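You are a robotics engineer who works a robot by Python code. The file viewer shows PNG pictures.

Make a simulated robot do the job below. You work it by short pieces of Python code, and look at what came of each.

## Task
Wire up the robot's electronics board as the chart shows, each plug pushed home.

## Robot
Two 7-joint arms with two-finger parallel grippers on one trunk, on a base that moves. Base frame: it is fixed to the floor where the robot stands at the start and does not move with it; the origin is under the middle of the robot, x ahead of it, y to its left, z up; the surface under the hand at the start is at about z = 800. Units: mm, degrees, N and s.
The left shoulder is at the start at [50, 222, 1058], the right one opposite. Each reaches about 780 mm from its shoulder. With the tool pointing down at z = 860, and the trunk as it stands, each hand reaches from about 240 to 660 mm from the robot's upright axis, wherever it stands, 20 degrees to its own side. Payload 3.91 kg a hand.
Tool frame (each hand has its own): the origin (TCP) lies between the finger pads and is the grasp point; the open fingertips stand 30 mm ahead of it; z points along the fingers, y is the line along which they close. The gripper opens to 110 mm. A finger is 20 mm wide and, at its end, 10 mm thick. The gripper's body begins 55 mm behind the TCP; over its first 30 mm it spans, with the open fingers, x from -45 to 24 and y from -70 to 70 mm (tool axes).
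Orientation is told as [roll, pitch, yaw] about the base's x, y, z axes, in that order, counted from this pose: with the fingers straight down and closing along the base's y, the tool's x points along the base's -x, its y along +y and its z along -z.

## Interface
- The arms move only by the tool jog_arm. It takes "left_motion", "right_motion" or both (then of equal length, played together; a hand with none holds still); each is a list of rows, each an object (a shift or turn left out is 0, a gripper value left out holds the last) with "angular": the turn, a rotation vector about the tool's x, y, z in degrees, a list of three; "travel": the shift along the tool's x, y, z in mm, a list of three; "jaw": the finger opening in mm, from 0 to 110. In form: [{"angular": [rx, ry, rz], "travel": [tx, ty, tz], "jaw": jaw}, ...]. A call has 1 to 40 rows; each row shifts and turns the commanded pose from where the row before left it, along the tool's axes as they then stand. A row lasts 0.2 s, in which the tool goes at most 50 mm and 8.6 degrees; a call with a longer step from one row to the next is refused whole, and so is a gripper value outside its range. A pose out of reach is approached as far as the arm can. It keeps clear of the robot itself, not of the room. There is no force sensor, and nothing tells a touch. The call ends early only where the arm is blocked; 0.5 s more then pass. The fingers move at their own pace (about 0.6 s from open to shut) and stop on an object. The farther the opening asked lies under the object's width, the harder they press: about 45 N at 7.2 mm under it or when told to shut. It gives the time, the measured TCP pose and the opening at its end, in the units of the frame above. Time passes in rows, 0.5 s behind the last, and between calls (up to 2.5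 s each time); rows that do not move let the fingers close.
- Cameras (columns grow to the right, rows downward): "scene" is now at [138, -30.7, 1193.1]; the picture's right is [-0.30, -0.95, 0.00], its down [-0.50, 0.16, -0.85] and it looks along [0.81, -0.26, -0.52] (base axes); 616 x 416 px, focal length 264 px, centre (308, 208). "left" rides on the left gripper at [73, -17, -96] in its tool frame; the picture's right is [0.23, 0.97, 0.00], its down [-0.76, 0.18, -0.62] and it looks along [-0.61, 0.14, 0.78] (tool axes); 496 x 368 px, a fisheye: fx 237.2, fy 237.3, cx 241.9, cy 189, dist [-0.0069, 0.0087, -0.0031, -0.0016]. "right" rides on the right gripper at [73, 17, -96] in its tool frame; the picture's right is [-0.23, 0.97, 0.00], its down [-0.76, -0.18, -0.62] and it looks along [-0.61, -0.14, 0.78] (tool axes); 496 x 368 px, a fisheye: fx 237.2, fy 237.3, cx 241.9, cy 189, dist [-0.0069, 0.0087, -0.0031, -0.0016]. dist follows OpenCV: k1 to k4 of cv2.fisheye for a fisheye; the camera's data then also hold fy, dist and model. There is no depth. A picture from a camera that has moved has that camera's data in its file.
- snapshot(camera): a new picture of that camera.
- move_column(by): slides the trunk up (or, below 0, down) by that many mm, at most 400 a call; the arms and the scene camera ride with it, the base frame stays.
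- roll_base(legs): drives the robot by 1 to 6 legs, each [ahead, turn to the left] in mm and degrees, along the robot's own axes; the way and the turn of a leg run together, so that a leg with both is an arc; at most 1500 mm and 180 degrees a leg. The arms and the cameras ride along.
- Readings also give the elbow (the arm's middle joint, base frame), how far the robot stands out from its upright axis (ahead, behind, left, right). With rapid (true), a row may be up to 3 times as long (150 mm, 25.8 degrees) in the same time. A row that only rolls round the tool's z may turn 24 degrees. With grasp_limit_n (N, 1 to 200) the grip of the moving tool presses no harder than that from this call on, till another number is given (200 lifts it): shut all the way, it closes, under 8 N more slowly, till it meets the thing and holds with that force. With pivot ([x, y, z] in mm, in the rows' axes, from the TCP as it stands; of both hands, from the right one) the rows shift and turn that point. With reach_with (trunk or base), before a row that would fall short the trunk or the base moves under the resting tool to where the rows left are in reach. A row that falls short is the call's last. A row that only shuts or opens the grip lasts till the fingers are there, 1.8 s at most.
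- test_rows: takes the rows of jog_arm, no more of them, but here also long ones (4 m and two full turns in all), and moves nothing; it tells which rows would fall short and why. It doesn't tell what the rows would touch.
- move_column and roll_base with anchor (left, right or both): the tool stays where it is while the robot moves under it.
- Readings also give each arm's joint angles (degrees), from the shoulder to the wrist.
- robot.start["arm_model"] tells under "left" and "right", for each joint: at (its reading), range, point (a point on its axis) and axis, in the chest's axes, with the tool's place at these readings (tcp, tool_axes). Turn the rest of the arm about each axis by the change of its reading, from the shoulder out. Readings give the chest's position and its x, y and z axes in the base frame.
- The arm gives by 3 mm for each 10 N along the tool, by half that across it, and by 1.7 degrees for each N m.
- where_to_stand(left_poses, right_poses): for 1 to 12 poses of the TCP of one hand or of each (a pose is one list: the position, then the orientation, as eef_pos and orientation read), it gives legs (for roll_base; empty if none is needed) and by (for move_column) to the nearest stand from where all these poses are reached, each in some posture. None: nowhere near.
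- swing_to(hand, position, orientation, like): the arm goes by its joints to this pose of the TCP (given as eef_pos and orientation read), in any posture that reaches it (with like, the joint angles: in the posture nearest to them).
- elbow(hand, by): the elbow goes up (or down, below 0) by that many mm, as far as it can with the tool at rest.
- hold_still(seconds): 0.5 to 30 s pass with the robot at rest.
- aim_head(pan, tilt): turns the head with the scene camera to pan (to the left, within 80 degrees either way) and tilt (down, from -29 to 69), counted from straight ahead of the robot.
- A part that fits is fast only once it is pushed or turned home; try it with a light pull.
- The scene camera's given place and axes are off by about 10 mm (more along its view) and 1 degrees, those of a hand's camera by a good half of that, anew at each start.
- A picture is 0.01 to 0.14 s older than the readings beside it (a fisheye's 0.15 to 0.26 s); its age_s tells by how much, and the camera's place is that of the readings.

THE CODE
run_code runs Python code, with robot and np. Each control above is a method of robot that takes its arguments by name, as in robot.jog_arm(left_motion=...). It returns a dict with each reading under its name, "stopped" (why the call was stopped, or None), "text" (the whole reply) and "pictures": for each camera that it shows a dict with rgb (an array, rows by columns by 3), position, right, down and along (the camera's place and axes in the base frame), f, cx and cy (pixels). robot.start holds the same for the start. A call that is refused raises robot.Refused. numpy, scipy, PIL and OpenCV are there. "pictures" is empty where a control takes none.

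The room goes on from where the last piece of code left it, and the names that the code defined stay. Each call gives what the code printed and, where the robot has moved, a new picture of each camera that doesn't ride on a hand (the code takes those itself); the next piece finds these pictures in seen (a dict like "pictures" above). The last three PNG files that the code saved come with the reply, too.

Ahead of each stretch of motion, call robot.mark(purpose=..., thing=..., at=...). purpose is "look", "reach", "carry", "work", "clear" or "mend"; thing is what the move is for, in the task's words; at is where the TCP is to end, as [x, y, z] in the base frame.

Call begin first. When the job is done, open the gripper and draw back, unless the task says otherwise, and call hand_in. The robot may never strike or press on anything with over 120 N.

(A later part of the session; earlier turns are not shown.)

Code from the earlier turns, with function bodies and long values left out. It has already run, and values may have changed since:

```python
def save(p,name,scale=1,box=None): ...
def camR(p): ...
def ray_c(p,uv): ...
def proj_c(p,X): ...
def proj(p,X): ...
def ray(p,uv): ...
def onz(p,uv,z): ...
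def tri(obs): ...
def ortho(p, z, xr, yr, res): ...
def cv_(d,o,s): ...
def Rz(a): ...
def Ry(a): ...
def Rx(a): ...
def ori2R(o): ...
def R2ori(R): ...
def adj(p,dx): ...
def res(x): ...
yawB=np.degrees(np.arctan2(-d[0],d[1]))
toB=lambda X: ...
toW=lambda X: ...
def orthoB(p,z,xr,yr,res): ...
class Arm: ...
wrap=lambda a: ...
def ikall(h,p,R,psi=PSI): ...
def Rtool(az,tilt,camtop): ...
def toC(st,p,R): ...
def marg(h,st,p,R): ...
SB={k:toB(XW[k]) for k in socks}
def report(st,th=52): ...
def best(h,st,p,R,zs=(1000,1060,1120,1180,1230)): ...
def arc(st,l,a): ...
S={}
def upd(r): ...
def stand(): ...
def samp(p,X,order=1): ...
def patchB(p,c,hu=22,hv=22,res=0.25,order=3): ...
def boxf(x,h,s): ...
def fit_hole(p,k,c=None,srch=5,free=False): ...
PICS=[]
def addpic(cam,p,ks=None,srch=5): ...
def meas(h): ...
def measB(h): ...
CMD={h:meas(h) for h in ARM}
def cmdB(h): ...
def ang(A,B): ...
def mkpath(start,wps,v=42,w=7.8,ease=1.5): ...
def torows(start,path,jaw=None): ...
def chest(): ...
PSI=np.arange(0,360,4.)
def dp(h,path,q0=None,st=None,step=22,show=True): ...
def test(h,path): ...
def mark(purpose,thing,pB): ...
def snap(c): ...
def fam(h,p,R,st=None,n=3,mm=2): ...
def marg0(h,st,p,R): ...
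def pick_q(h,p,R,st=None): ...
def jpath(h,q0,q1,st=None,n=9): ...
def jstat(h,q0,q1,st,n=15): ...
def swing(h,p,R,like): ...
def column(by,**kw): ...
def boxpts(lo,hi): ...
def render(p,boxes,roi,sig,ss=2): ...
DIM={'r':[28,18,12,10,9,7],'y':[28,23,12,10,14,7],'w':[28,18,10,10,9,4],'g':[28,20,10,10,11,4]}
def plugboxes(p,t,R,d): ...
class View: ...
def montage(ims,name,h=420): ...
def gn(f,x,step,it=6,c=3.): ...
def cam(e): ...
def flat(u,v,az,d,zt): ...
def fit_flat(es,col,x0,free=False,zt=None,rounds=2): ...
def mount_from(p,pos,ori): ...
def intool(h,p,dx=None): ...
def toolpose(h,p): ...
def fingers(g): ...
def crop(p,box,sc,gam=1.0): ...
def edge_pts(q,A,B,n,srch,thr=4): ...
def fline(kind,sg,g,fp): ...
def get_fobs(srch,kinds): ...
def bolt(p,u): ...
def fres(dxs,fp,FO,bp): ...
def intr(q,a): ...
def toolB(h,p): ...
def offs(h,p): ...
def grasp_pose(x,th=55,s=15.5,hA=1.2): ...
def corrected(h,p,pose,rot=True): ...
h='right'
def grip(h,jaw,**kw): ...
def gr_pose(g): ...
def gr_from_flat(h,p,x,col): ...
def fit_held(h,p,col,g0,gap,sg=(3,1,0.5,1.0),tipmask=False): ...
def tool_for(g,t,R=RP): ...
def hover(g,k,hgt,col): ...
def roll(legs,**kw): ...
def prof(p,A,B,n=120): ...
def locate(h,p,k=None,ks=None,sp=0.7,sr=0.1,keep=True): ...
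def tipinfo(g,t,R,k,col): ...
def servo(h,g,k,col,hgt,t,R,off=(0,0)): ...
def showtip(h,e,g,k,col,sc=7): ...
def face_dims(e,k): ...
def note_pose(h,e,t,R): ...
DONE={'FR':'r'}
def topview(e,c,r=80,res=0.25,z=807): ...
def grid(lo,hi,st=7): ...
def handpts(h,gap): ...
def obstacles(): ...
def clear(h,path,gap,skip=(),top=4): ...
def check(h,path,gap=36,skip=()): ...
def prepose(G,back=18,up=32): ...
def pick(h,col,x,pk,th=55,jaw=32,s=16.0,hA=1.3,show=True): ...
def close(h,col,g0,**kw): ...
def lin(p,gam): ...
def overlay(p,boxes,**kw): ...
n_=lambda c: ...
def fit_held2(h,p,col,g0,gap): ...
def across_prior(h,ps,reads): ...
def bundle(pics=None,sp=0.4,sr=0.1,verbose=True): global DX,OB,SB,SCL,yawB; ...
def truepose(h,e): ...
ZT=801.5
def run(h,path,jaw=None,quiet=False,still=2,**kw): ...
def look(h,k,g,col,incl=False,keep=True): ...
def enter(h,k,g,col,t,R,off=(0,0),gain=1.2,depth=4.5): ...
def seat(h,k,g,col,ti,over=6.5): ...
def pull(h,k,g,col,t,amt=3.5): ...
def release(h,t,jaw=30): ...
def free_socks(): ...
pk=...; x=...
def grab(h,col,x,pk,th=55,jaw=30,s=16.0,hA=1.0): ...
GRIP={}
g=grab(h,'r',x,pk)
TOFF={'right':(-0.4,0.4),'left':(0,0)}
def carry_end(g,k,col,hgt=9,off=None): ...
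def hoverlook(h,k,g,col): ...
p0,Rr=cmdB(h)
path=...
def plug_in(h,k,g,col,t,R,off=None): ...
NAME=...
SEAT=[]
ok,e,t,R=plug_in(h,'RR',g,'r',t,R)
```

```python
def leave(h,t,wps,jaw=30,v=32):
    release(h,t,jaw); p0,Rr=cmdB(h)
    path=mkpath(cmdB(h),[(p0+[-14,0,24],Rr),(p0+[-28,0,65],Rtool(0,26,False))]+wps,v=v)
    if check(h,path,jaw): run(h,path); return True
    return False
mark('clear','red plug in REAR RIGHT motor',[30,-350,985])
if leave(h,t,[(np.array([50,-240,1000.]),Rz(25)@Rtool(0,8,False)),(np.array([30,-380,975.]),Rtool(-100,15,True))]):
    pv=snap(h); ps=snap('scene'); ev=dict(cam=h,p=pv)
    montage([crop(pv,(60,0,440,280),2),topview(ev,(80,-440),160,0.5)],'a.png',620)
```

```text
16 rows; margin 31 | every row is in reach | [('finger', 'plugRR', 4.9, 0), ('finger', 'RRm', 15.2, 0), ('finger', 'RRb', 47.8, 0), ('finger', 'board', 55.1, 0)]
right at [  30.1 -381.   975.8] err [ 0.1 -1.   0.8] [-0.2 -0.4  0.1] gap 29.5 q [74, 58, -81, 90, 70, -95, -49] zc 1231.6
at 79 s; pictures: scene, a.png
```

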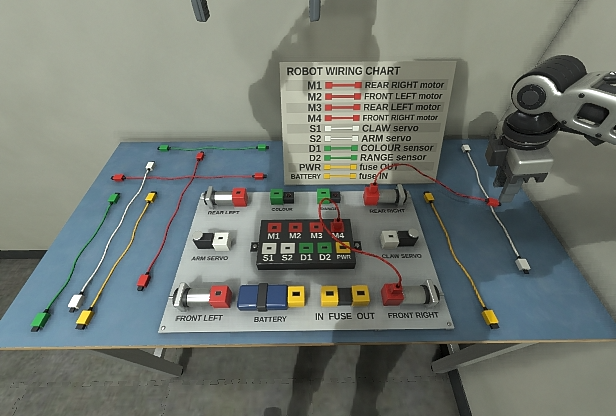

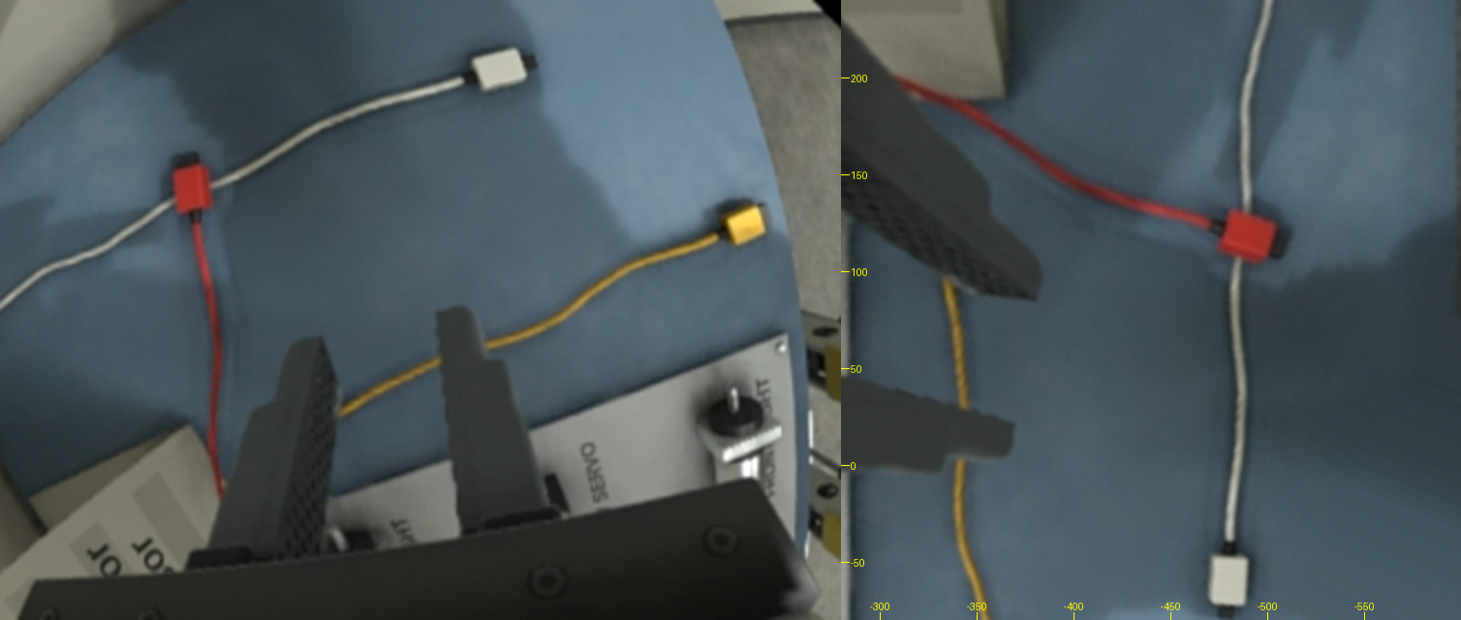

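```python
def pose6(x):
    return toW(x[:3]),Rz(yawB+x[3])@Ry(x[4])@Rx(x[5])
def fit6(es,col,x0,sg=(20,20,20,30,30,30),rounds=3):
    x=np.array(x0,float); B=lambda p,x:plugboxes(p,*pose6(x),DIM[col])
    for k in range(rounds):
        V=[View(e['cam'],cam(e),B(cam(e),x)) for e in es]
        x,sd,rms=gn(lambda x:np.concatenate([v.res(B(v.p,x))*0.4 for v in V]+[(x-x0)/np.array(sg)]),x,[.2,.2,.2,.5,.5,.5],c=1.5)
    return x,sd,[overlay(v.p,B(v.p,x),pad=8) for v in V]
x=np.array([116,-501,-105.])
for az in(-105,-98): print(az,clear(h,[grasp_pose((x[0],x[1],az),hA=6)],30))
G=grasp_pose(x,hA=6); Pre=prepose(G)
path=mkpath(cmdB(h),[(Pre[0]+[-10,5,30],Rtool(-104,48,True)),Pre])
if check(h,path):
    mark('reach','free red plug for M1',G[0]); run(h,path,jaw=34); pk=snap(h); ek=dict(cam=h,p=pk)
    eSc=addpic('scene',ps,free_socks())
    xf,_,_,_=fit_flat([ek],'r',x,zt=ZT+4); print(xf)
    x6,sd,ims=fit6([ek,ev,eSc],'r',[xf[0],xf[1],ZT+10,xf[2],0,0]); print(x6.round(1),sd.round(2))
    montage([crop(pk,(170,90,320,240),3)]+ims,'a.png',420)
```

```text
-105 [('finger', 'table', 7.0, 0), ('body', 'chart', 8.7, 0), ('body', 'table', 27.1, 0), ('wrist', 'chart', 44.3, 0)]
-98 [('finger', 'table', 7.0, 0), ('body', 'chart', 21.8, 0), ('body', 'table', 27.1, 0), ('wrist', 'RRm', 53.3, 0)]
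dp: no ik at 5
7 rows; margin -99 | right hand would fall short: row 6, 7 (row 6: the arm is stretched; short by 14.0 mm and 3.0 degrees; the last pose is in reach with the trunk moved by -100.0 mm; with reach_with the robot looks for a place from which the rows are | [('body', 'chart', 23.5, 6), ('finger', 'table', 39.0, 6), ('body', 'table', 59.1, 6), ('wrist', 'chart', 59.6, 6)]
at 79 s; pictures: scene
```

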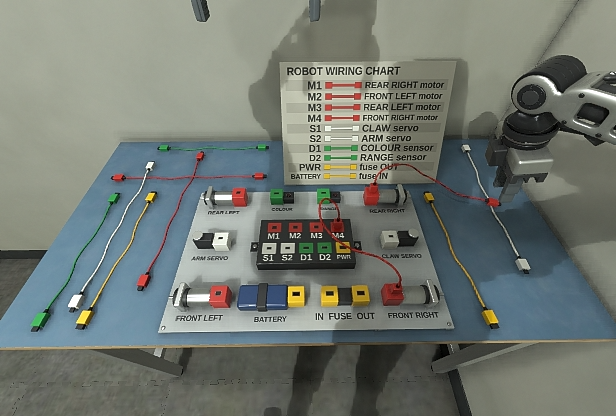

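```python
c=chest()
for az in(-105,-98,-92):
    for th in(55,50):
        G=grasp_pose((x[0],x[1],az),th,hA=6); Pre=prepose(G)
        print(az,th,[(z,marg0(h,(c[0],c[1],c[2],z),*G),marg0(h,(c[0],c[1],c[2],z),*Pre)) for z in(1020,1060,1100,1130,1160)])
```

```text
-105 55 [(1020, 18, 15), (1060, 15, 18), (1100, 5, 13), (1130, -99, 5), (1160, -99, -99)]
-105 50 [(1020, 19, 17), (1060, 18, 20), (1100, 11, 16), (1130, 0, 11), (1160, -99, 1)]
-98 55 [(1020, 19, 17), (1060, 21, 19), (1100, 24, 22), (1130, 17, 24), (1160, 8, 18)]
-98 50 [(1020, 21, 19), (1060, 23, 21), (1100, 26, 24), (1130, 21, 25), (1160, 13, 21)]
-92 55 [(1020, 21, 19), (1060, 22, 21), (1100, 25, 23), (1130, 28, 24), (1160, 23, 27)]
-92 50 [(1020, 22, 19), (1060, 25, 22), (1100, 28, 25), (1130, 30, 27), (1160, 25, 29)]
at 79 s; pictures: none, as the robot has not moved
```

```python
G=grasp_pose((x[0],x[1],-100),hA=6); Pre=prepose(G)
path=mkpath(cmdB(h),[(Pre[0]+[0,0,120],Pre[1])])
if check(h,path):
    mark('reach','free red plug for M1',G[0]); run(h,path,jaw=36,still=0)
    column(-120); r=upd(robot.hold_still(seconds=0.5)); CMD[h]=meas(h)
    pk=snap(h); ek=dict(cam=h,p=pk)
    eSc=addpic('scene',ps,free_socks())
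    xf,_,_,_=fit_flat([ek],'r',x,zt=ZT+4); print(xf)
    x6,sd,ims=fit6([ek,ev,eSc],'r',[xf[0],xf[1],ZT+10,xf[2],0,0]); print(x6.round(1),sd.round(2))
    montage([crop(pk,(170,90,320,240),3)]+ims,'a.png',420)
```

```text
7 rows; margin 23 | every row is in reach | [('body', 'chart', 97.9, 6), ('finger', 'wall', 131.4, 6), ('wrist', 'chart', 137.3, 6), ('finger', 'table', 143.6, 0)]
right at [ 123.1 -463.4  986.5] err [ 0.2 -1.6  1.6] [-0.  -0.1 -0.1] gap 35.5 q [78, 30, -97, 43, 43, -99, -63] zc 1231.6
column None [226.7, 54.2, 1114.4] [-355.0, 128.0]
[ 112.94418512 -496.29412399 -105.06841564]
[ 112.5 -496.1  810.1 -106.3    8.3   -3.2] [0.07 0.08 0.18 0.24 0.5  0.62]
at 83 s; pictures: scene, a.png
```

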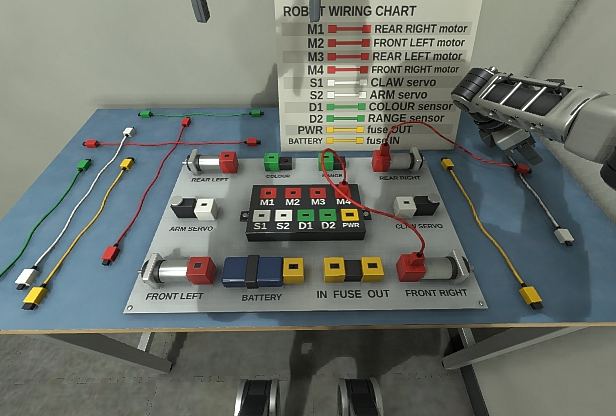

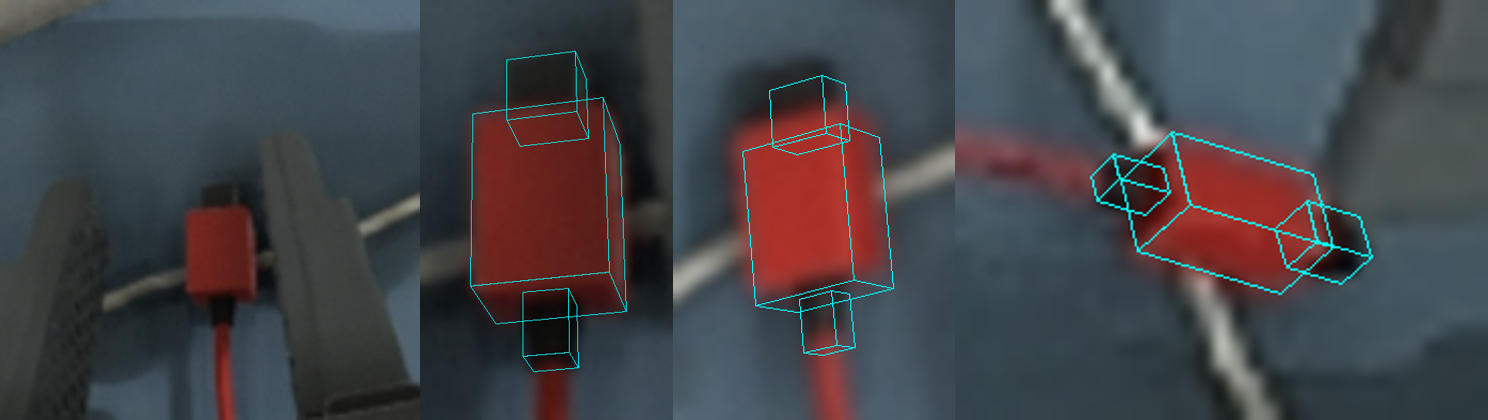

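```python
ev2=addpic(h,pv,free_socks()); print(list(ev2['obs'])); PICS.pop()
for z in(806,809,812,815,818):
    c0=toB(cam(ek)['position']); o=np.array([112.5,-496.1,810.1]); oo=c0+(o-c0)*(z-c0[2])/(o[2]-c0[2])
    xs=[]
    for e_ in(ev,eSc):
        xx=np.r_[oo,-106.3,8,0]; B=lambda p,x:plugboxes(p,*pose6(x),DIM['r'])
        y=oo[:2].copy()
        for k in range(3):
            v=View(e_['cam'],cam(e_),B(cam(e_),np.r_[y,xx[2:]]),mar=4)
            y,sd,rms=gn(lambda y:v.res(B(v.p,np.r_[y,xx[2:]])),y,[.3,.3],c=8)
        xs.append((y-oo[:2]).round(1))
    print(z,oo.round(1),xs)
print(toolB(h,pk)[0],measB(h)[0])
```

```text
[]
806 [ 112.6 -497.8  806. ] [array([ 1.6, -2.3]), array([ 3.2, -1. ])]
809 [ 112.5 -496.6  809. ] [array([ 0.5, -2.8]), array([0.8, 0.5])]
812 [ 112.4 -495.3  812. ] [array([-0.7, -3.2]), array([-1.5,  2.1])]
815 [ 112.4 -494.1  815. ] [array([-1.7, -3.7]), array([-4.2,  3.7])]
818 [ 112.3 -492.8  818. ] [array([-2.8, -4.1]), array([-6.6,  5.5])]
[ 121.90737536 -464.16233343  866.23730559] [ 122.18262746 -462.96564244  865.7       ]
at 83 s; pictures: none, as the robot has not moved
```

```python
def g_from6(h,p,x6):
    t,R=toolB(h,p); Rp_=Rz(x6[3])@Ry(x6[4])@Rx(x6[5]); at=R.T@Rp_[:,0]; th=np.degrees(np.arctan2(at[2],at[0])); ot=R.T@(np.array(x6[:3])-t); A=gr_pose([0,0,0,th,th])[1]
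    return np.array([ot@A[:,0],ot[1],ot@A[:,2],th,th])
a6=Rz(x6[3])[:,0]; ctr=x6[:3]-12*a6; az=-101.5; fr=ctr+12*Rz(az)[:,0]
G=grasp_pose((fr[0],fr[1],az),55,15.5,5.3); Gc=corrected(h,pk,G)
path=mkpath(cmdB(h),[(Gc[0]+[0,0,14],Gc[1]),Gc],v=20)
if check(h,path,30):
    run(h,path,jaw=30); pg=snap(h); z1=measB(h)[0][2]
    x6b,sd,ims=fit6([dict(cam=h,p=pg),ek],'r',x6,sg=(5,5,0.3,10,2,5)); print(x6b.round(1)); g0=g_from6(h,pg,x6b); print(g0.round(2))
    grip(h,0); pc=snap(h); g0[1]=0.4
    g,im=fit_held2(h,pc,'r',g0,S[h+'_finger_gap']); print(g.round(2))
    montage([crop(pg,(190,110,290,220),4),crop(pc,(190,110,290,220),4),im],'a.png',420)
```

```text
4 rows; margin 15 | every row is in reach | [('finger', 'table', 5.7, 3), ('body', 'chart', 15.4, 3), ('body', 'table', 25.7, 3), ('wrist', 'RRm', 49.9, 3)]
right at [ 120.9 -462.9  831.2] err [ 0.3 -1.4 -0.5] [-0.2 -0.2  0.1] gap 29.7 q [74, 25, -98, 34, 43, -94, -62] zc 1114.4
[ 112.6 -495.1  810.3 -106.3    6.9   -1.6]
[ 35.94   1.68 -17.52  62.09  62.09]
gap 15.8 None
[ 36.84   0.3  -17.52  62.09  62.09]
at 85 s; pictures: scene, a.png
```

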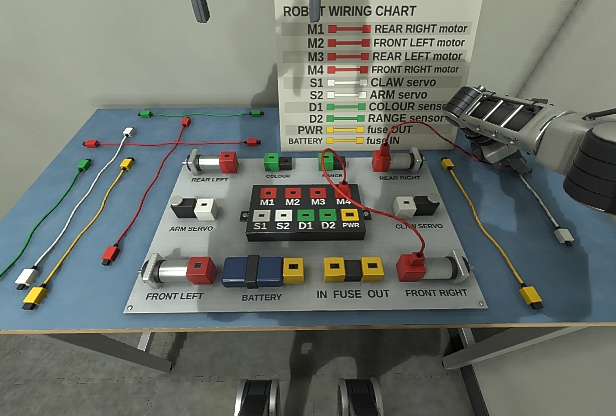

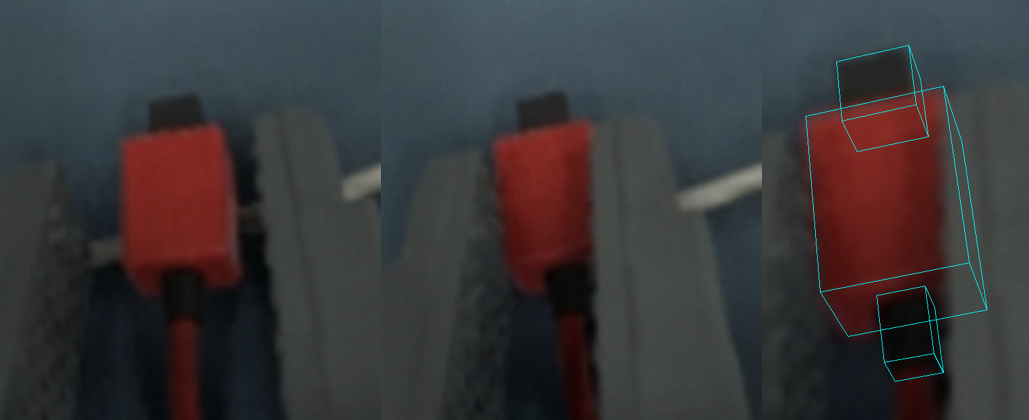

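```python
GRIP[h]=dict(g=g,col='r',pc=pc,pg=pg)
mark('carry','red plug to M1',tool_for(g,SB['M1']+[0,0,18])[0])
column(100)
for pm_,Rm_ in(([-20,270,1020],Rtool(-90,20,False)),([0,250,1000],Rtool(-90,30,False)),([-60,280,1020],Rtool(-45,10,False)),([-100,255,1020],Rtool(0,0,False))):
    q1,m=pick_q('left',pm_,Rm_); print(pm_,q1.round(),round(m),jstat('left',S['left_joint angles'],q1,chest()))
fam('left',[27,205,900],Rtool(-90,35,False))
```

```text
column None [226.8, 53.7, 1211.8] [-455.0, 28.0]
[-20, 270, 1020] [ 128.  -17.  141.  107. -112.  -68. -156.] 6 {'hmin': array([-378., -138.,  988.]), 'hmax': array([  75.,  702., 1831.]), 'wv': np.float64(50.0), 'ev': np.float64(146.0), 'L': np.float64(2151.0)}
[0, 250, 1000] [ 119.  -16.  138.  100. -103.  -78. -158.] 7 {'hmin': array([-319., -139.,  969.]), 'hmax': array([ 100.,  696., 1832.]), 'wv': np.float64(51.0), 'ev': np.float64(151.0), 'L': np.float64(2152.0)}
[-60, 280, 1020] [ 138.  -21.  147.  124. -108.  -47. -119.] 0 {'hmin': array([-468., -139.,  989.]), 'hmax': array([  74.,  689., 1790.]), 'wv': np.float64(46.0), 'ev': np.float64(125.0), 'L': np.float64(2140.0)}
[-100, 255, 1020] [ 142.  -31.  153.  129. -115.  -45.  -63.] -8 {'hmin': array([-469., -148.,  990.]), 'hmax': array([  74.,  659., 1797.]), 'wv': np.float64(40.0), 'ev': np.float64(76.0), 'L': np.float64(2133.0)}
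  br 0 psi 44.0 52.0 best 5 [102, -16, 142, 88, -91, -75, -157] el [-98, 152, 1259]
  br 0 psi 192.0 312.0 best 54 [62, 55, -79, 88, 107, -61, -69] el [-217, 453, 1125]
  br 1 psi 44.0 52.0 best 5 [102, -16, 142, 88, 89, 75, 23] el [-98, 152, 1259]
  br 1 psi 192.0 312.0 best 56 [66, 55, -86, 88, -69, 58, 110] el [-212, 454, 1138]
at 87 s; pictures: scene
```

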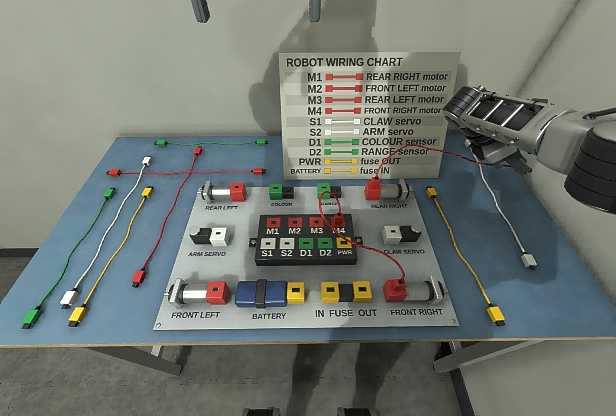

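```python
def _sel(h,st,p,R):
    Q,m,el=ikall(h,*toC(st,p,R),PSI); N=len(PSI)
    if not len(m): return None,-99
    ps_=PSI if h=='right' else (360-PSI)%360
    k=np.where((ps_>=20)&(ps_<=150)&(el[:N,2]+st[3]>930))[0]
    if not len(k): return None,-99
    j=k[m[k].argmax()]; return Q[j],m[j]
def pick_q(h,p,R,st=None): return _sel(h,st or chest(),p,R)
def marg0(h,st,p,R): return int(_sel(h,st,p,R)[1])
for pm_,Rm_ in(([-20,270,1020],Rtool(-90,20,False)),([0,250,1000],Rtool(-90,30,False)),([-60,280,1020],Rtool(-45,10,False)),([-100,255,1020],Rtool(0,0,False))):
    q1,m=pick_q('left',pm_,Rm_); print(pm_,q1.round(),round(m),jstat('left',S['left_joint angles'],q1,chest()))
q1,m=pick_q('left',[0,250,1000],Rtool(-90,30,False)); jpath('left',S['left_joint angles'],q1,n=7)
```

```text
[-20, 270, 1020] [ 91.  69. -94. 107. 106. -75. -55.] 37 {'hmin': array([-95., -92., 988.]), 'hmax': array([ 245.,  398., 1449.]), 'wv': np.float64(51.0), 'ev': np.float64(275.0), 'L': np.float64(833.0)}
[0, 250, 1000] [ 83.  67. -90. 100. 113. -69. -63.] 44 {'hmin': array([-75., -92., 969.]), 'hmax': array([ 260.,  390., 1438.]), 'wv': np.float64(51.0), 'ev': np.float64(275.0), 'L': np.float64(835.0)}
[-60, 280, 1020] [ 49.  70. -45. 124.  82. -92.   2.] 20 {'hmin': array([-160., -100.,  989.]), 'hmax': array([ 201.,  380., 1440.]), 'wv': np.float64(51.0), 'ev': np.float64(275.0), 'L': np.float64(847.0)}
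[-100, 255, 1020] [ 66.  68. -63. 129.  86. -99.  59.] 15 {'hmin': array([-192., -109.,  990.]), 'hmax': array([ 192.,  330., 1441.]), 'wv': np.float64(51.0), 'ev': np.float64(275.0), 'L': np.float64(842.0)}
 tcp [  29.   51. 1250.] wrist [  29.   51. 1440.] elbow [-115.  275. 1328.]
 tcp [   5.  -17. 1261.] wrist [  52.  106. 1398.] elbow [-117.  319. 1300.]
 tcp [  37.  -27. 1332.] wrist [  64.  160. 1351.] elbow [-127.  361. 1272.]
 tcp [ 135.   42. 1352.] wrist [  65.  211. 1302.] elbow [-147.  399. 1246.]
 tcp [ 208.  150. 1250.] wrist [  54.  260. 1253.] elbow [-175.  434. 1223.]
 tcp [ 159.  227. 1089.] wrist [  32.  305. 1206.] elbow [-210.  463. 1205.]
 tcp [  -0.  250. 1000.] wrist [  -0.  345. 1165.] elbow [-250.  487. 1195.]
at 87 s; pictures: none, as the robot has not moved
```

```python
pv_=np.array([20,220,955.]); Rv_=Rtool(-90,35,False); q1,m=pick_q('left',pv_,Rv_)
mark('look','red plug above M1, from the side',pv_)
swing('left',pv_,Rv_,q1)
h='right'; p0,Rr=cmdB(h)
path=mkpath(cmdB(h),[(np.array([80,-360,995.]),Rtool(-115,32,True)),(np.array([60,-180,1020.]),Rz(30)@Rtool(0,10,False)),(np.array([45,-20,1015.]),Rtool(0,24,False)),(np.array([15,66,965.]),Rtool(0,28,False))]+carry_end(g,'M1','r',hgt=11),v=38)
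if check(h,path,16):
    mark('carry','red plug to M1',path[-1][0]); run(h,path)
    e,t,R,ti=hoverlook(h,'M1',g,'r'); pl=snap('left'); save(pl,'b.png',2)
```

```text
swing None [ 20.4 220.4 953.8] [ 0.4  0.4 -1.2] 0.5 [70.0, 61.0, -83.0, 94.0, 112.0, -64.0, -66.0]
22 rows; margin 19 | every row is in reach | [('finger', 'hub', 26.1, 21), ('finger', 'board', 58.1, 21), ('finger', 'table', 62.6, 21), ('body', 'chart', 77.6, 0)]
right at [  9.6  74.2 896.4] err [0.6 2.1 2.1] [0.3 0.1 0.1] gap 15.8 q [66, 2, -93, 87, 39, -85, 90] zc 1213.4
 tip [ 0.23  1.42 12.38] rot [ 0.2 -0.1 -0. ] n 11 lag [0.6 0.9 1.4]
  seen ['PWR', 'D2', 'D1', 'S2', 'S1', 'M3', 'M2', 'M1', 'ARM', 'RANGE', 'RL']
at 97 s; pictures: scene, a.png, b.png
```

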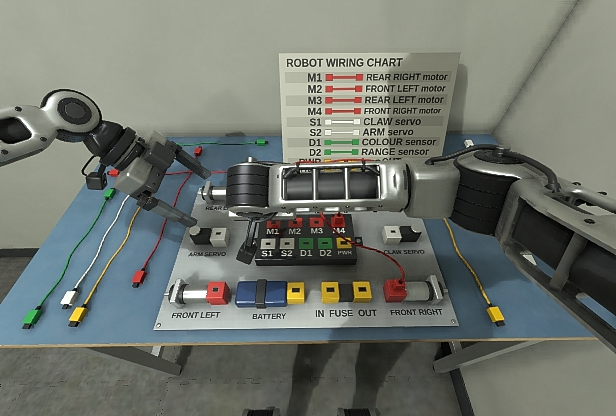

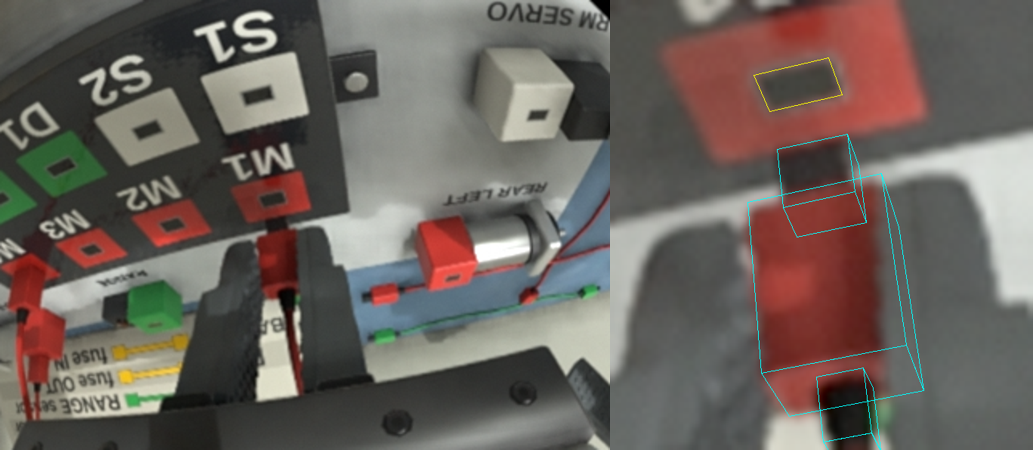

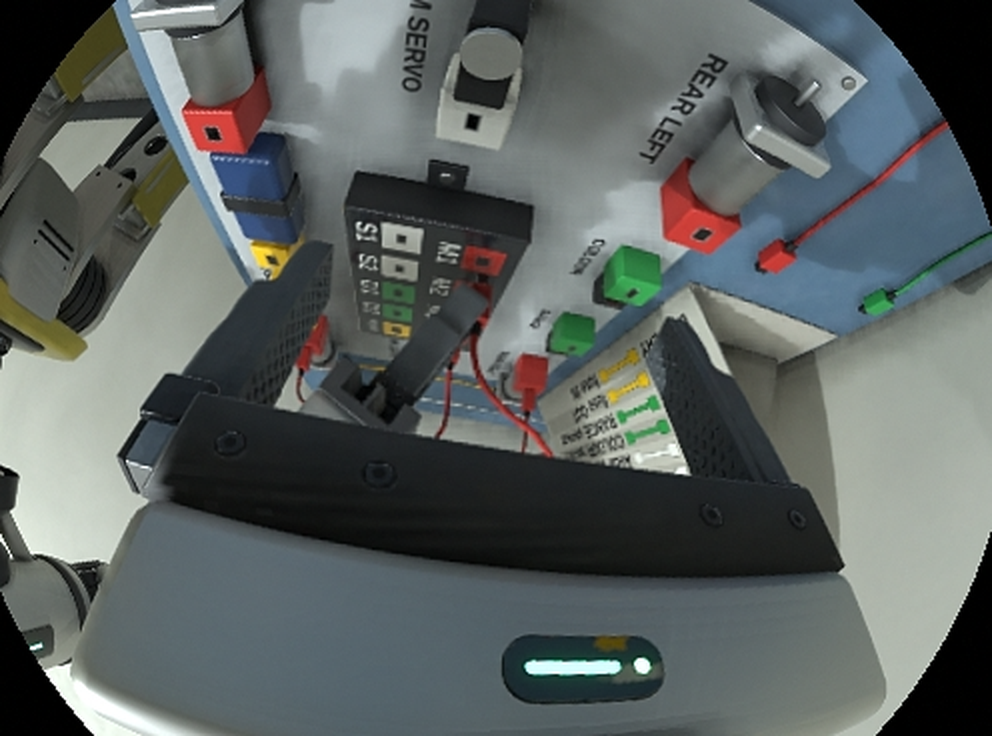

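```python
el,tl,Rl=locate('left',pl,ks=free_socks()); print(list(el['obs']),el['dx'].round(2))
def held_world(g,t,R):
    tg,Rg=gr_pose(g); return toW(t+R@tg),Rz(yawB)@R@Rg
def fingers_world(t,R,gap):
    return [(toW(C@R.T+t),Rz(yawB)@R) for C,_ in fingers(gap+1.4)]
def sideview(eo,g,t,R,col,gap,sc=14,pad=8):
    q=cam(eo); B=plugboxes(q,*held_world(g,t,R),DIM[col]); uv=np.vstack([proj(q,b[0]) for b in B]); c=uv.mean(0).astype(int); roi=(c[0]-24,c[1]-26,c[0]+24,c[1]+26)
    near=min(fingers_world(t,R,gap),key=lambda b:np.linalg.norm(b[0].mean(0)-q['position']))
    a=crop(eo['p'],roi,sc,0.7); q=dict(q); q['rgb']=(255*(np.asarray(q['rgb'])/255.)**0.7).astype(np.uint8)
    return [a,overlay(q,B+[near],sc=sc,roi=roi)]
montage(sideview(el,g,t,R,'r',15.8),'a.png',728)
```

```text
['FL', 'PWR', 'D2', 'D1', 'S2', 'S1', 'M1', 'ARM', 'RANGE', 'COL', 'RL'] [ 0.83 -0.04  1.23  0.06  0.11  0.03]
at 97 s; pictures: a.png
```

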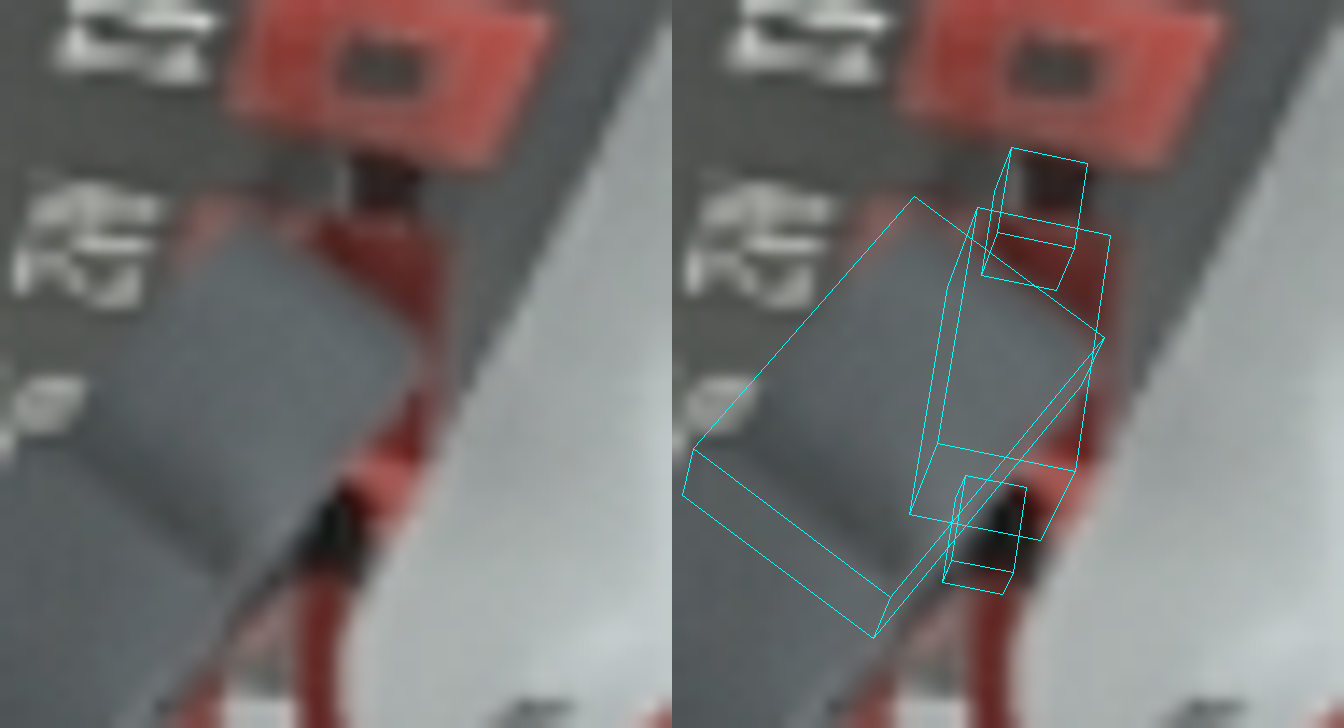

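```python
def fit_two(h,p_own,t,R,eo,col,g0,gap,sg=(5,1,4,6)):
    q=intool(h,p_own); qo=cam(eo); g=np.array(g0,float); sgn=1 if h=='right' else -1
    B=lambda g:plugboxes(q,*gr_pose(g),DIM[col]); Bo=lambda g:plugboxes(qo,*held_world(g,t,R),DIM[col])
    near=min(fingers_world(t,R,gap),key=lambda b:np.linalg.norm(b[0].mean(0)-qo['position']))
    for k in range(3):
        v=View(h,q,B(g)); lo,hi=sorted([sgn*(gap/2+0.2),sgn*(gap/2+12)])
        v.m&=~(render(q,[(boxpts((-10,lo,-30),(10,hi,30)),np.eye(3))],v.roi,0.5).sum(0)>0.1)
        vo=View(eo['cam'],qo,Bo(g)); vo.m&=~(render(qo,[near],vo.roi,0.4).sum(0)>0.3)
        def f(y):
            gg=np.r_[y,g0[4]]; return np.r_[v.res(B(gg))*0.08,vo.res(Bo(gg))*0.5,(y-g0[:4])/np.array(sg)]
        y,sd,rms=gn(f,g[:4],[.15,.15,.15,.4],c=2.0); g=np.r_[y,g0[4]]
    return g,sd
g2,sd=fit_two(h,e['p'],t,R,el,'r',g,15.8); print(g2.round(2),sd.round(2))
g3=g.copy(); g3[2]-=1.1; g3[3]+=0.5; g3,_=fit_held2(h,pc,'r',g3,15.8); print(g3.round(2),tipinfo(g2,t,R,'M1','r'),tipinfo(g3,t,R,'M1','r'))
montage(sideview(el,g2,t,R,'r',15.8)[1:]+sideview(el,g3,t,R,'r',15.8)[1:],'b.png',500)
```

```text
[ 37.47   0.06 -19.1   59.85  62.09] [0.08 0.1  0.1  0.25]
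[ 37.59   0.09 -18.62  62.59  62.09] (array([ 1.47865545,  1.17365382, 11.74715297]), array([ 0.20227769,  2.17382918, -0.0453003 ])) (array([ 1.411687  ,  1.21222589, 11.62442368]), array([ 0.20112786, -0.56085251, -0.05011142]))
at 97 s; pictures: b.png
```

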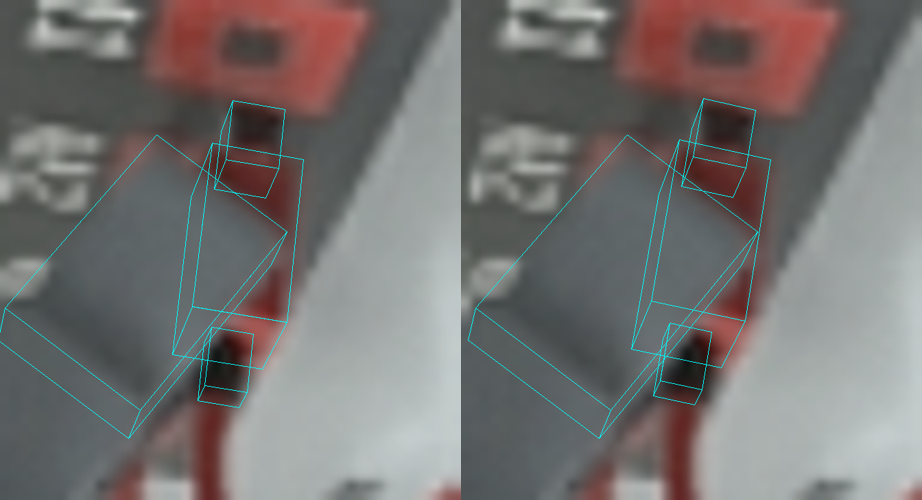

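```python
g=g2
ok,e,t,R=plug_in(h,'M1',g,'r',t,R,off=(0,0.2))
pl2=snap('left'); el2,_,_=locate('left',pl2,ks=free_socks())
montage(sideview(el2,g,t,R,'r',15.8),'b.png',450)
```

```text
tip [-0.58 -2.01  1.67] rot [-0.3  0.  -0.1] n 10 lag [ 0.4 -0.7  1. ]
NOT HOME
at 98 s; pictures: scene, a.png, b.png
```

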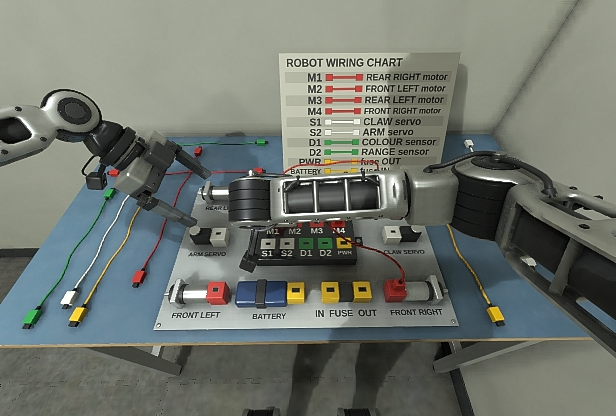

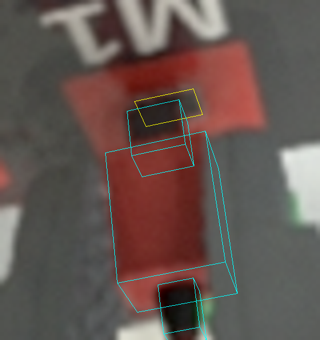

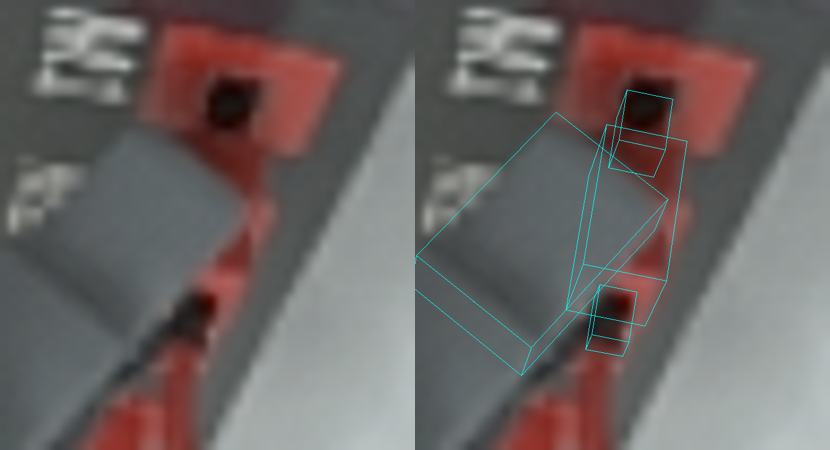

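```python
def plug_in(h,k,g,col,t,R,off=None,tol=(1.1,1.3)):
    off=np.array(TOFF[h] if off is None else off)
    mark('work',{'r':'red','y':'yellow','w':'white','g':'green'}[col]+' plug into '+NAME.get(k,k),tool_for(g,SB[k])[0])
    ti,_=tipinfo(g,t,R,k,col); ok=False; e=PICS[-1]
    if ti[2]>4:
        p_,R_=servo(h,g,k,col,2.3,t,R,off)
        run(h,[(p_+[0,0,3.5],R_),(p_+[0,0,1],R_),(p_,R_)],quiet=True)
        e,t,R,ti=look(h,k,g,col)
    for n in range(3):
        er=off-ti[:2]
        if (np.abs(er)<tol).all() or ti[2]<0.5: break
        pc_,Rc=cmdB(h); run(h,[(pc_+np.r_[er,min(0,1.8-ti[2])*0.5],Rc)],quiet=True)
        e,t,R,ti=look(h,k,g,col)
    ims=showtip(h,e,g,k,col)[1:]
    if np.abs(ti[:2]-off).max()<1.7 and ti[2]>0:
        e,t,R,ti=enter(h,k,g,col,t,R,off,gain=0.8); ims.append(showtip(h,e,g,k,col)[0])
        if ti[2]<-1.3:
            e,t,R,ti=seat(h,k,g,col,ti); ims.append(showtip(h,e,g,k,col)[1]); SEAT.append((h,k,ti.round(2)))
            if ti[2]<-7.0:
                e,t,R,ti2=pull(h,k,g,col,t); ims.append(showtip(h,e,g,k,col)[0]); ok=ti2[2]-ti[2]<0.6
    montage(ims,'a.png',340); print('OK' if ok else 'NOT HOME')
    if ok: DONE[k]=col
    return ok,e,t,R
ok,e,t,R=plug_in(h,'M1',g,'r',t,R,off=(0,0.2))
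pl2=snap('left'); el2,_,_=locate('left',pl2,ks=free_socks())
montage(sideview(el2,g,t,R,'r',15.8),'b.png',450)
```

```text
tip [-0.62  0.09  1.63] rot [-0.3 -0.  -0.1] n 10 lag [-0.2 -0.8  1. ]
 tip [ 0.38  0.5  -2.39] rot [-0.3 -0.2 -0.2] n 10 lag [ 0.1 -0.4  3. ]
 tip [ 0.5   0.44 -8.7 ] rot [-0.3 -0.5 -0.2] n 10 lag [ 0.  -0.5  6.5]
 tip [ 0.42  0.41 -8.11] rot [-0.2  0.5 -0.1] n 10 lag [ 0.7 -0.6 -2.6]
OK
at 102 s; pictures: scene, a.png, b.png
```

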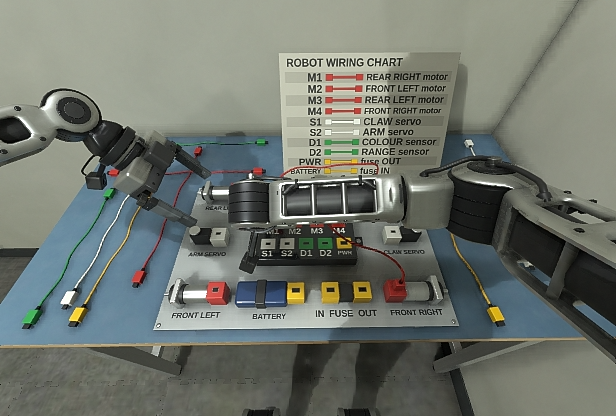

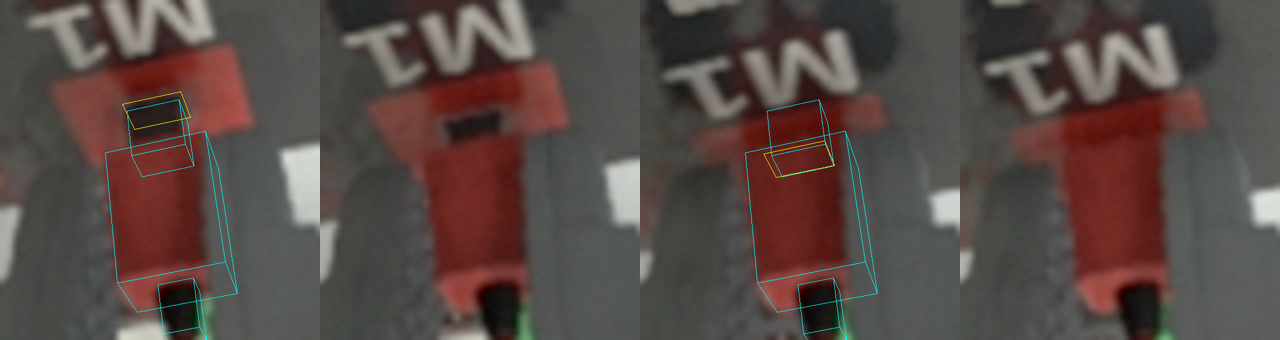

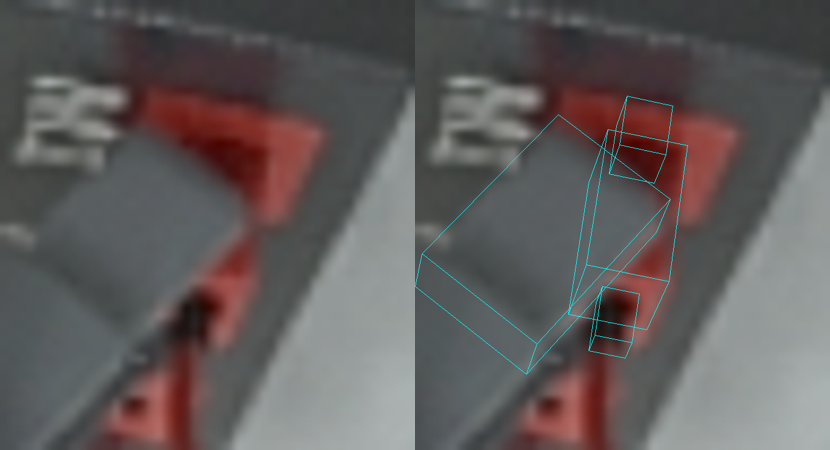

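```python
pc_,Rc=cmdB(h); run(h,[(pc_+[0,0,1.6],Rc)],quiet=True)
e,t,R,ti=look(h,'M1',g,'r')
```

```text
tip [ 0.43  0.46 -2.32] rot [-0.3  0.3 -0.1] n 10 lag [ 0.5 -0.5  1.6]
at 103 s; pictures: scene
```

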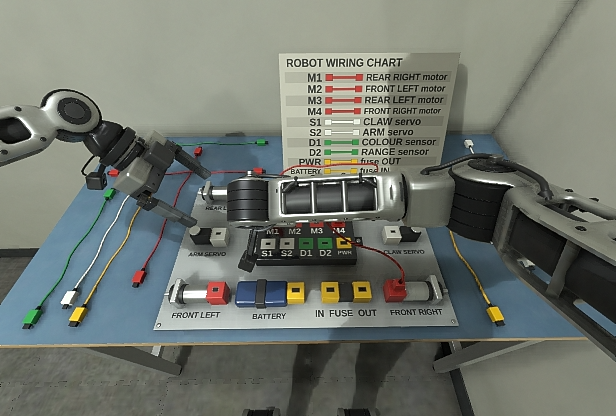

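```python
del DONE['M1']
def pull(h,k,g,col,t,amt=2.3):
    pc_,Rc=cmdB(h); dz=(t-pc_)[2]+amt
    run(h,[(pc_+[0,0,dz*f],Rc) for f in(0.55,0.85,1)],quiet=True)
    return look(h,k,g,col)
def seat(h,k,g,col,ti,over=8):
    pc_,Rc=cmdB(h); lag=(truepose(h,PICS[-1])[0]-pc_)[2]; dz=ti[2]+DIM[col][3]-lag+over
    run(h,[(pc_+[0,0,-dz*f],Rc) for f in(0.35,0.7,1)],quiet=True)
    return look(h,k,g,col)
mark('mend','red plug into M1',t-[0,0,6])
pc_,Rc=cmdB(h); run(h,[(pc_+[0,0,4],Rc),(pc_+[0,0,7],Rc)],quiet=True)
e,t,R,ti=look(h,'M1',g,'r')
ok,e,t,R=plug_in(h,'M1',g,'r',t,R,off=(0.3,0.4))
```

```text
tip [ 0.82 -0.64  5.26] rot [-0.2 -0.1 -0.1] n 9 lag [ 0.7 -1.6  2. ]
 tip [-0.16  0.55  0.97] rot [ 0.2  0.  -0.1] n 10 lag [ 0.2 -1.6  0.7]
 tip [ 0.43  0.44 -1.9 ] rot [ 0.2 -0.1 -0.1] n 10 lag [ 0.4 -1.6  3.3]
 tip [ 0.55  0.44 -8.81] rot [ 0.2 -0.4 -0.2] n 10 lag [ 0.2 -1.6  7.9]
 tip [ 0.43  0.41 -8.63] rot [ 0.1  0.5 -0.1] n 10 lag [ 0.8 -1.6 -1.8]
OK
at 108 s; pictures: scene, a.png
```

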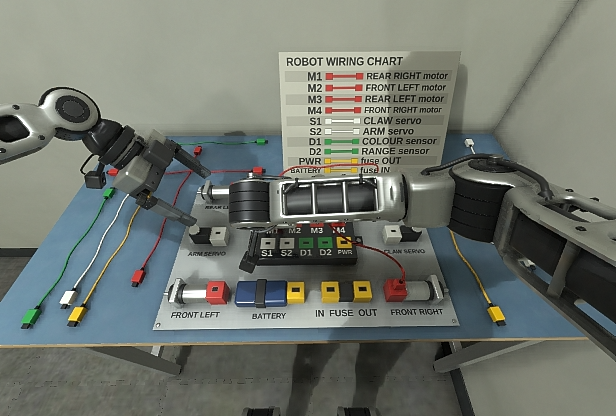

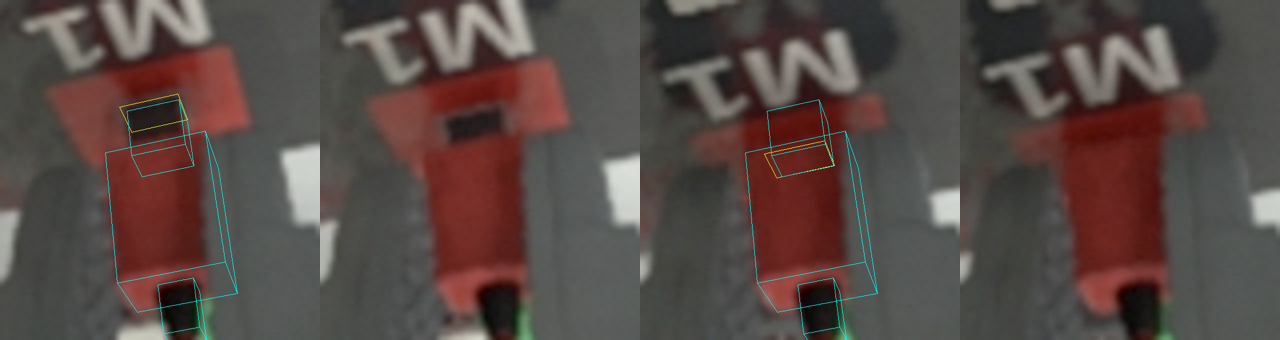

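```python
mark('clear','red plug in M1',[-90,-290,1050])
if leave(h,t,[(np.array([-45,30,1030.]),Rtool(0,20,False)),(np.array([-70,-130,1055.]),Rtool(0,10,False)),(np.array([-90,-290,1050.]),Rtool(0,0,False))]):
    pv=snap(h); ps=snap('scene'); pl=snap('left')
    eSc=addpic('scene',ps,free_socks()); addpic('right',pv,free_socks()); el=addpic('left',pl,free_socks())
    for e_ in PICS:
        if e_['cam']=='right' and len(e_['obs'])>=3 and e_ is not PICS[-2] and e_.get('dx') is not None and np.abs(e_['dx'][:3]).max()>2.2: e_['loose']=True
    x=bundle()
    montage([crop(ps,(70,130,440,330),3)],'a.png',600); montage([crop(pl,(130,20,496,260),3)],'b.png',720)
```

```text
18 rows; margin 16 | every row is in reach | [('finger', 'plugM1', 5.1, 0), ('finger', 'hub', 17.0, 0), ('finger', 'board', 49.0, 0), ('finger', 'table', 53.5, 0)]
right at [ -89.6 -290.6 1052.6] err [ 0.4 -0.6  2.6] [ 0.3 -0.1 -0.2] gap 30.6 q [78, 73, -71, 126, 91, -97, 52] zc 1218.0
rms 0.72 OB [646.3 -58.4   0. ] -15.15 z [845.6 837.6 837.5 837.7 835.6 837.6] sd z 0.35 scale 0.9863
scene [-1.51 -1.74 -7.83  0.19  0.37  0.49] [0.46 0.49 0.44 0.05 0.05 0.04]
left [-5.8   4.11 -5.45  0.28 -0.09 -0.04] [0.29 0.33 0.35 0.05 0.05 0.05]
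right [ 4.05 -1.13  1.05  0.42  0.35  0.21] [0.27 0.32 0.29 0.03 0.04 0.03]
at 114 s; pictures: scene, a.png, b.png
```

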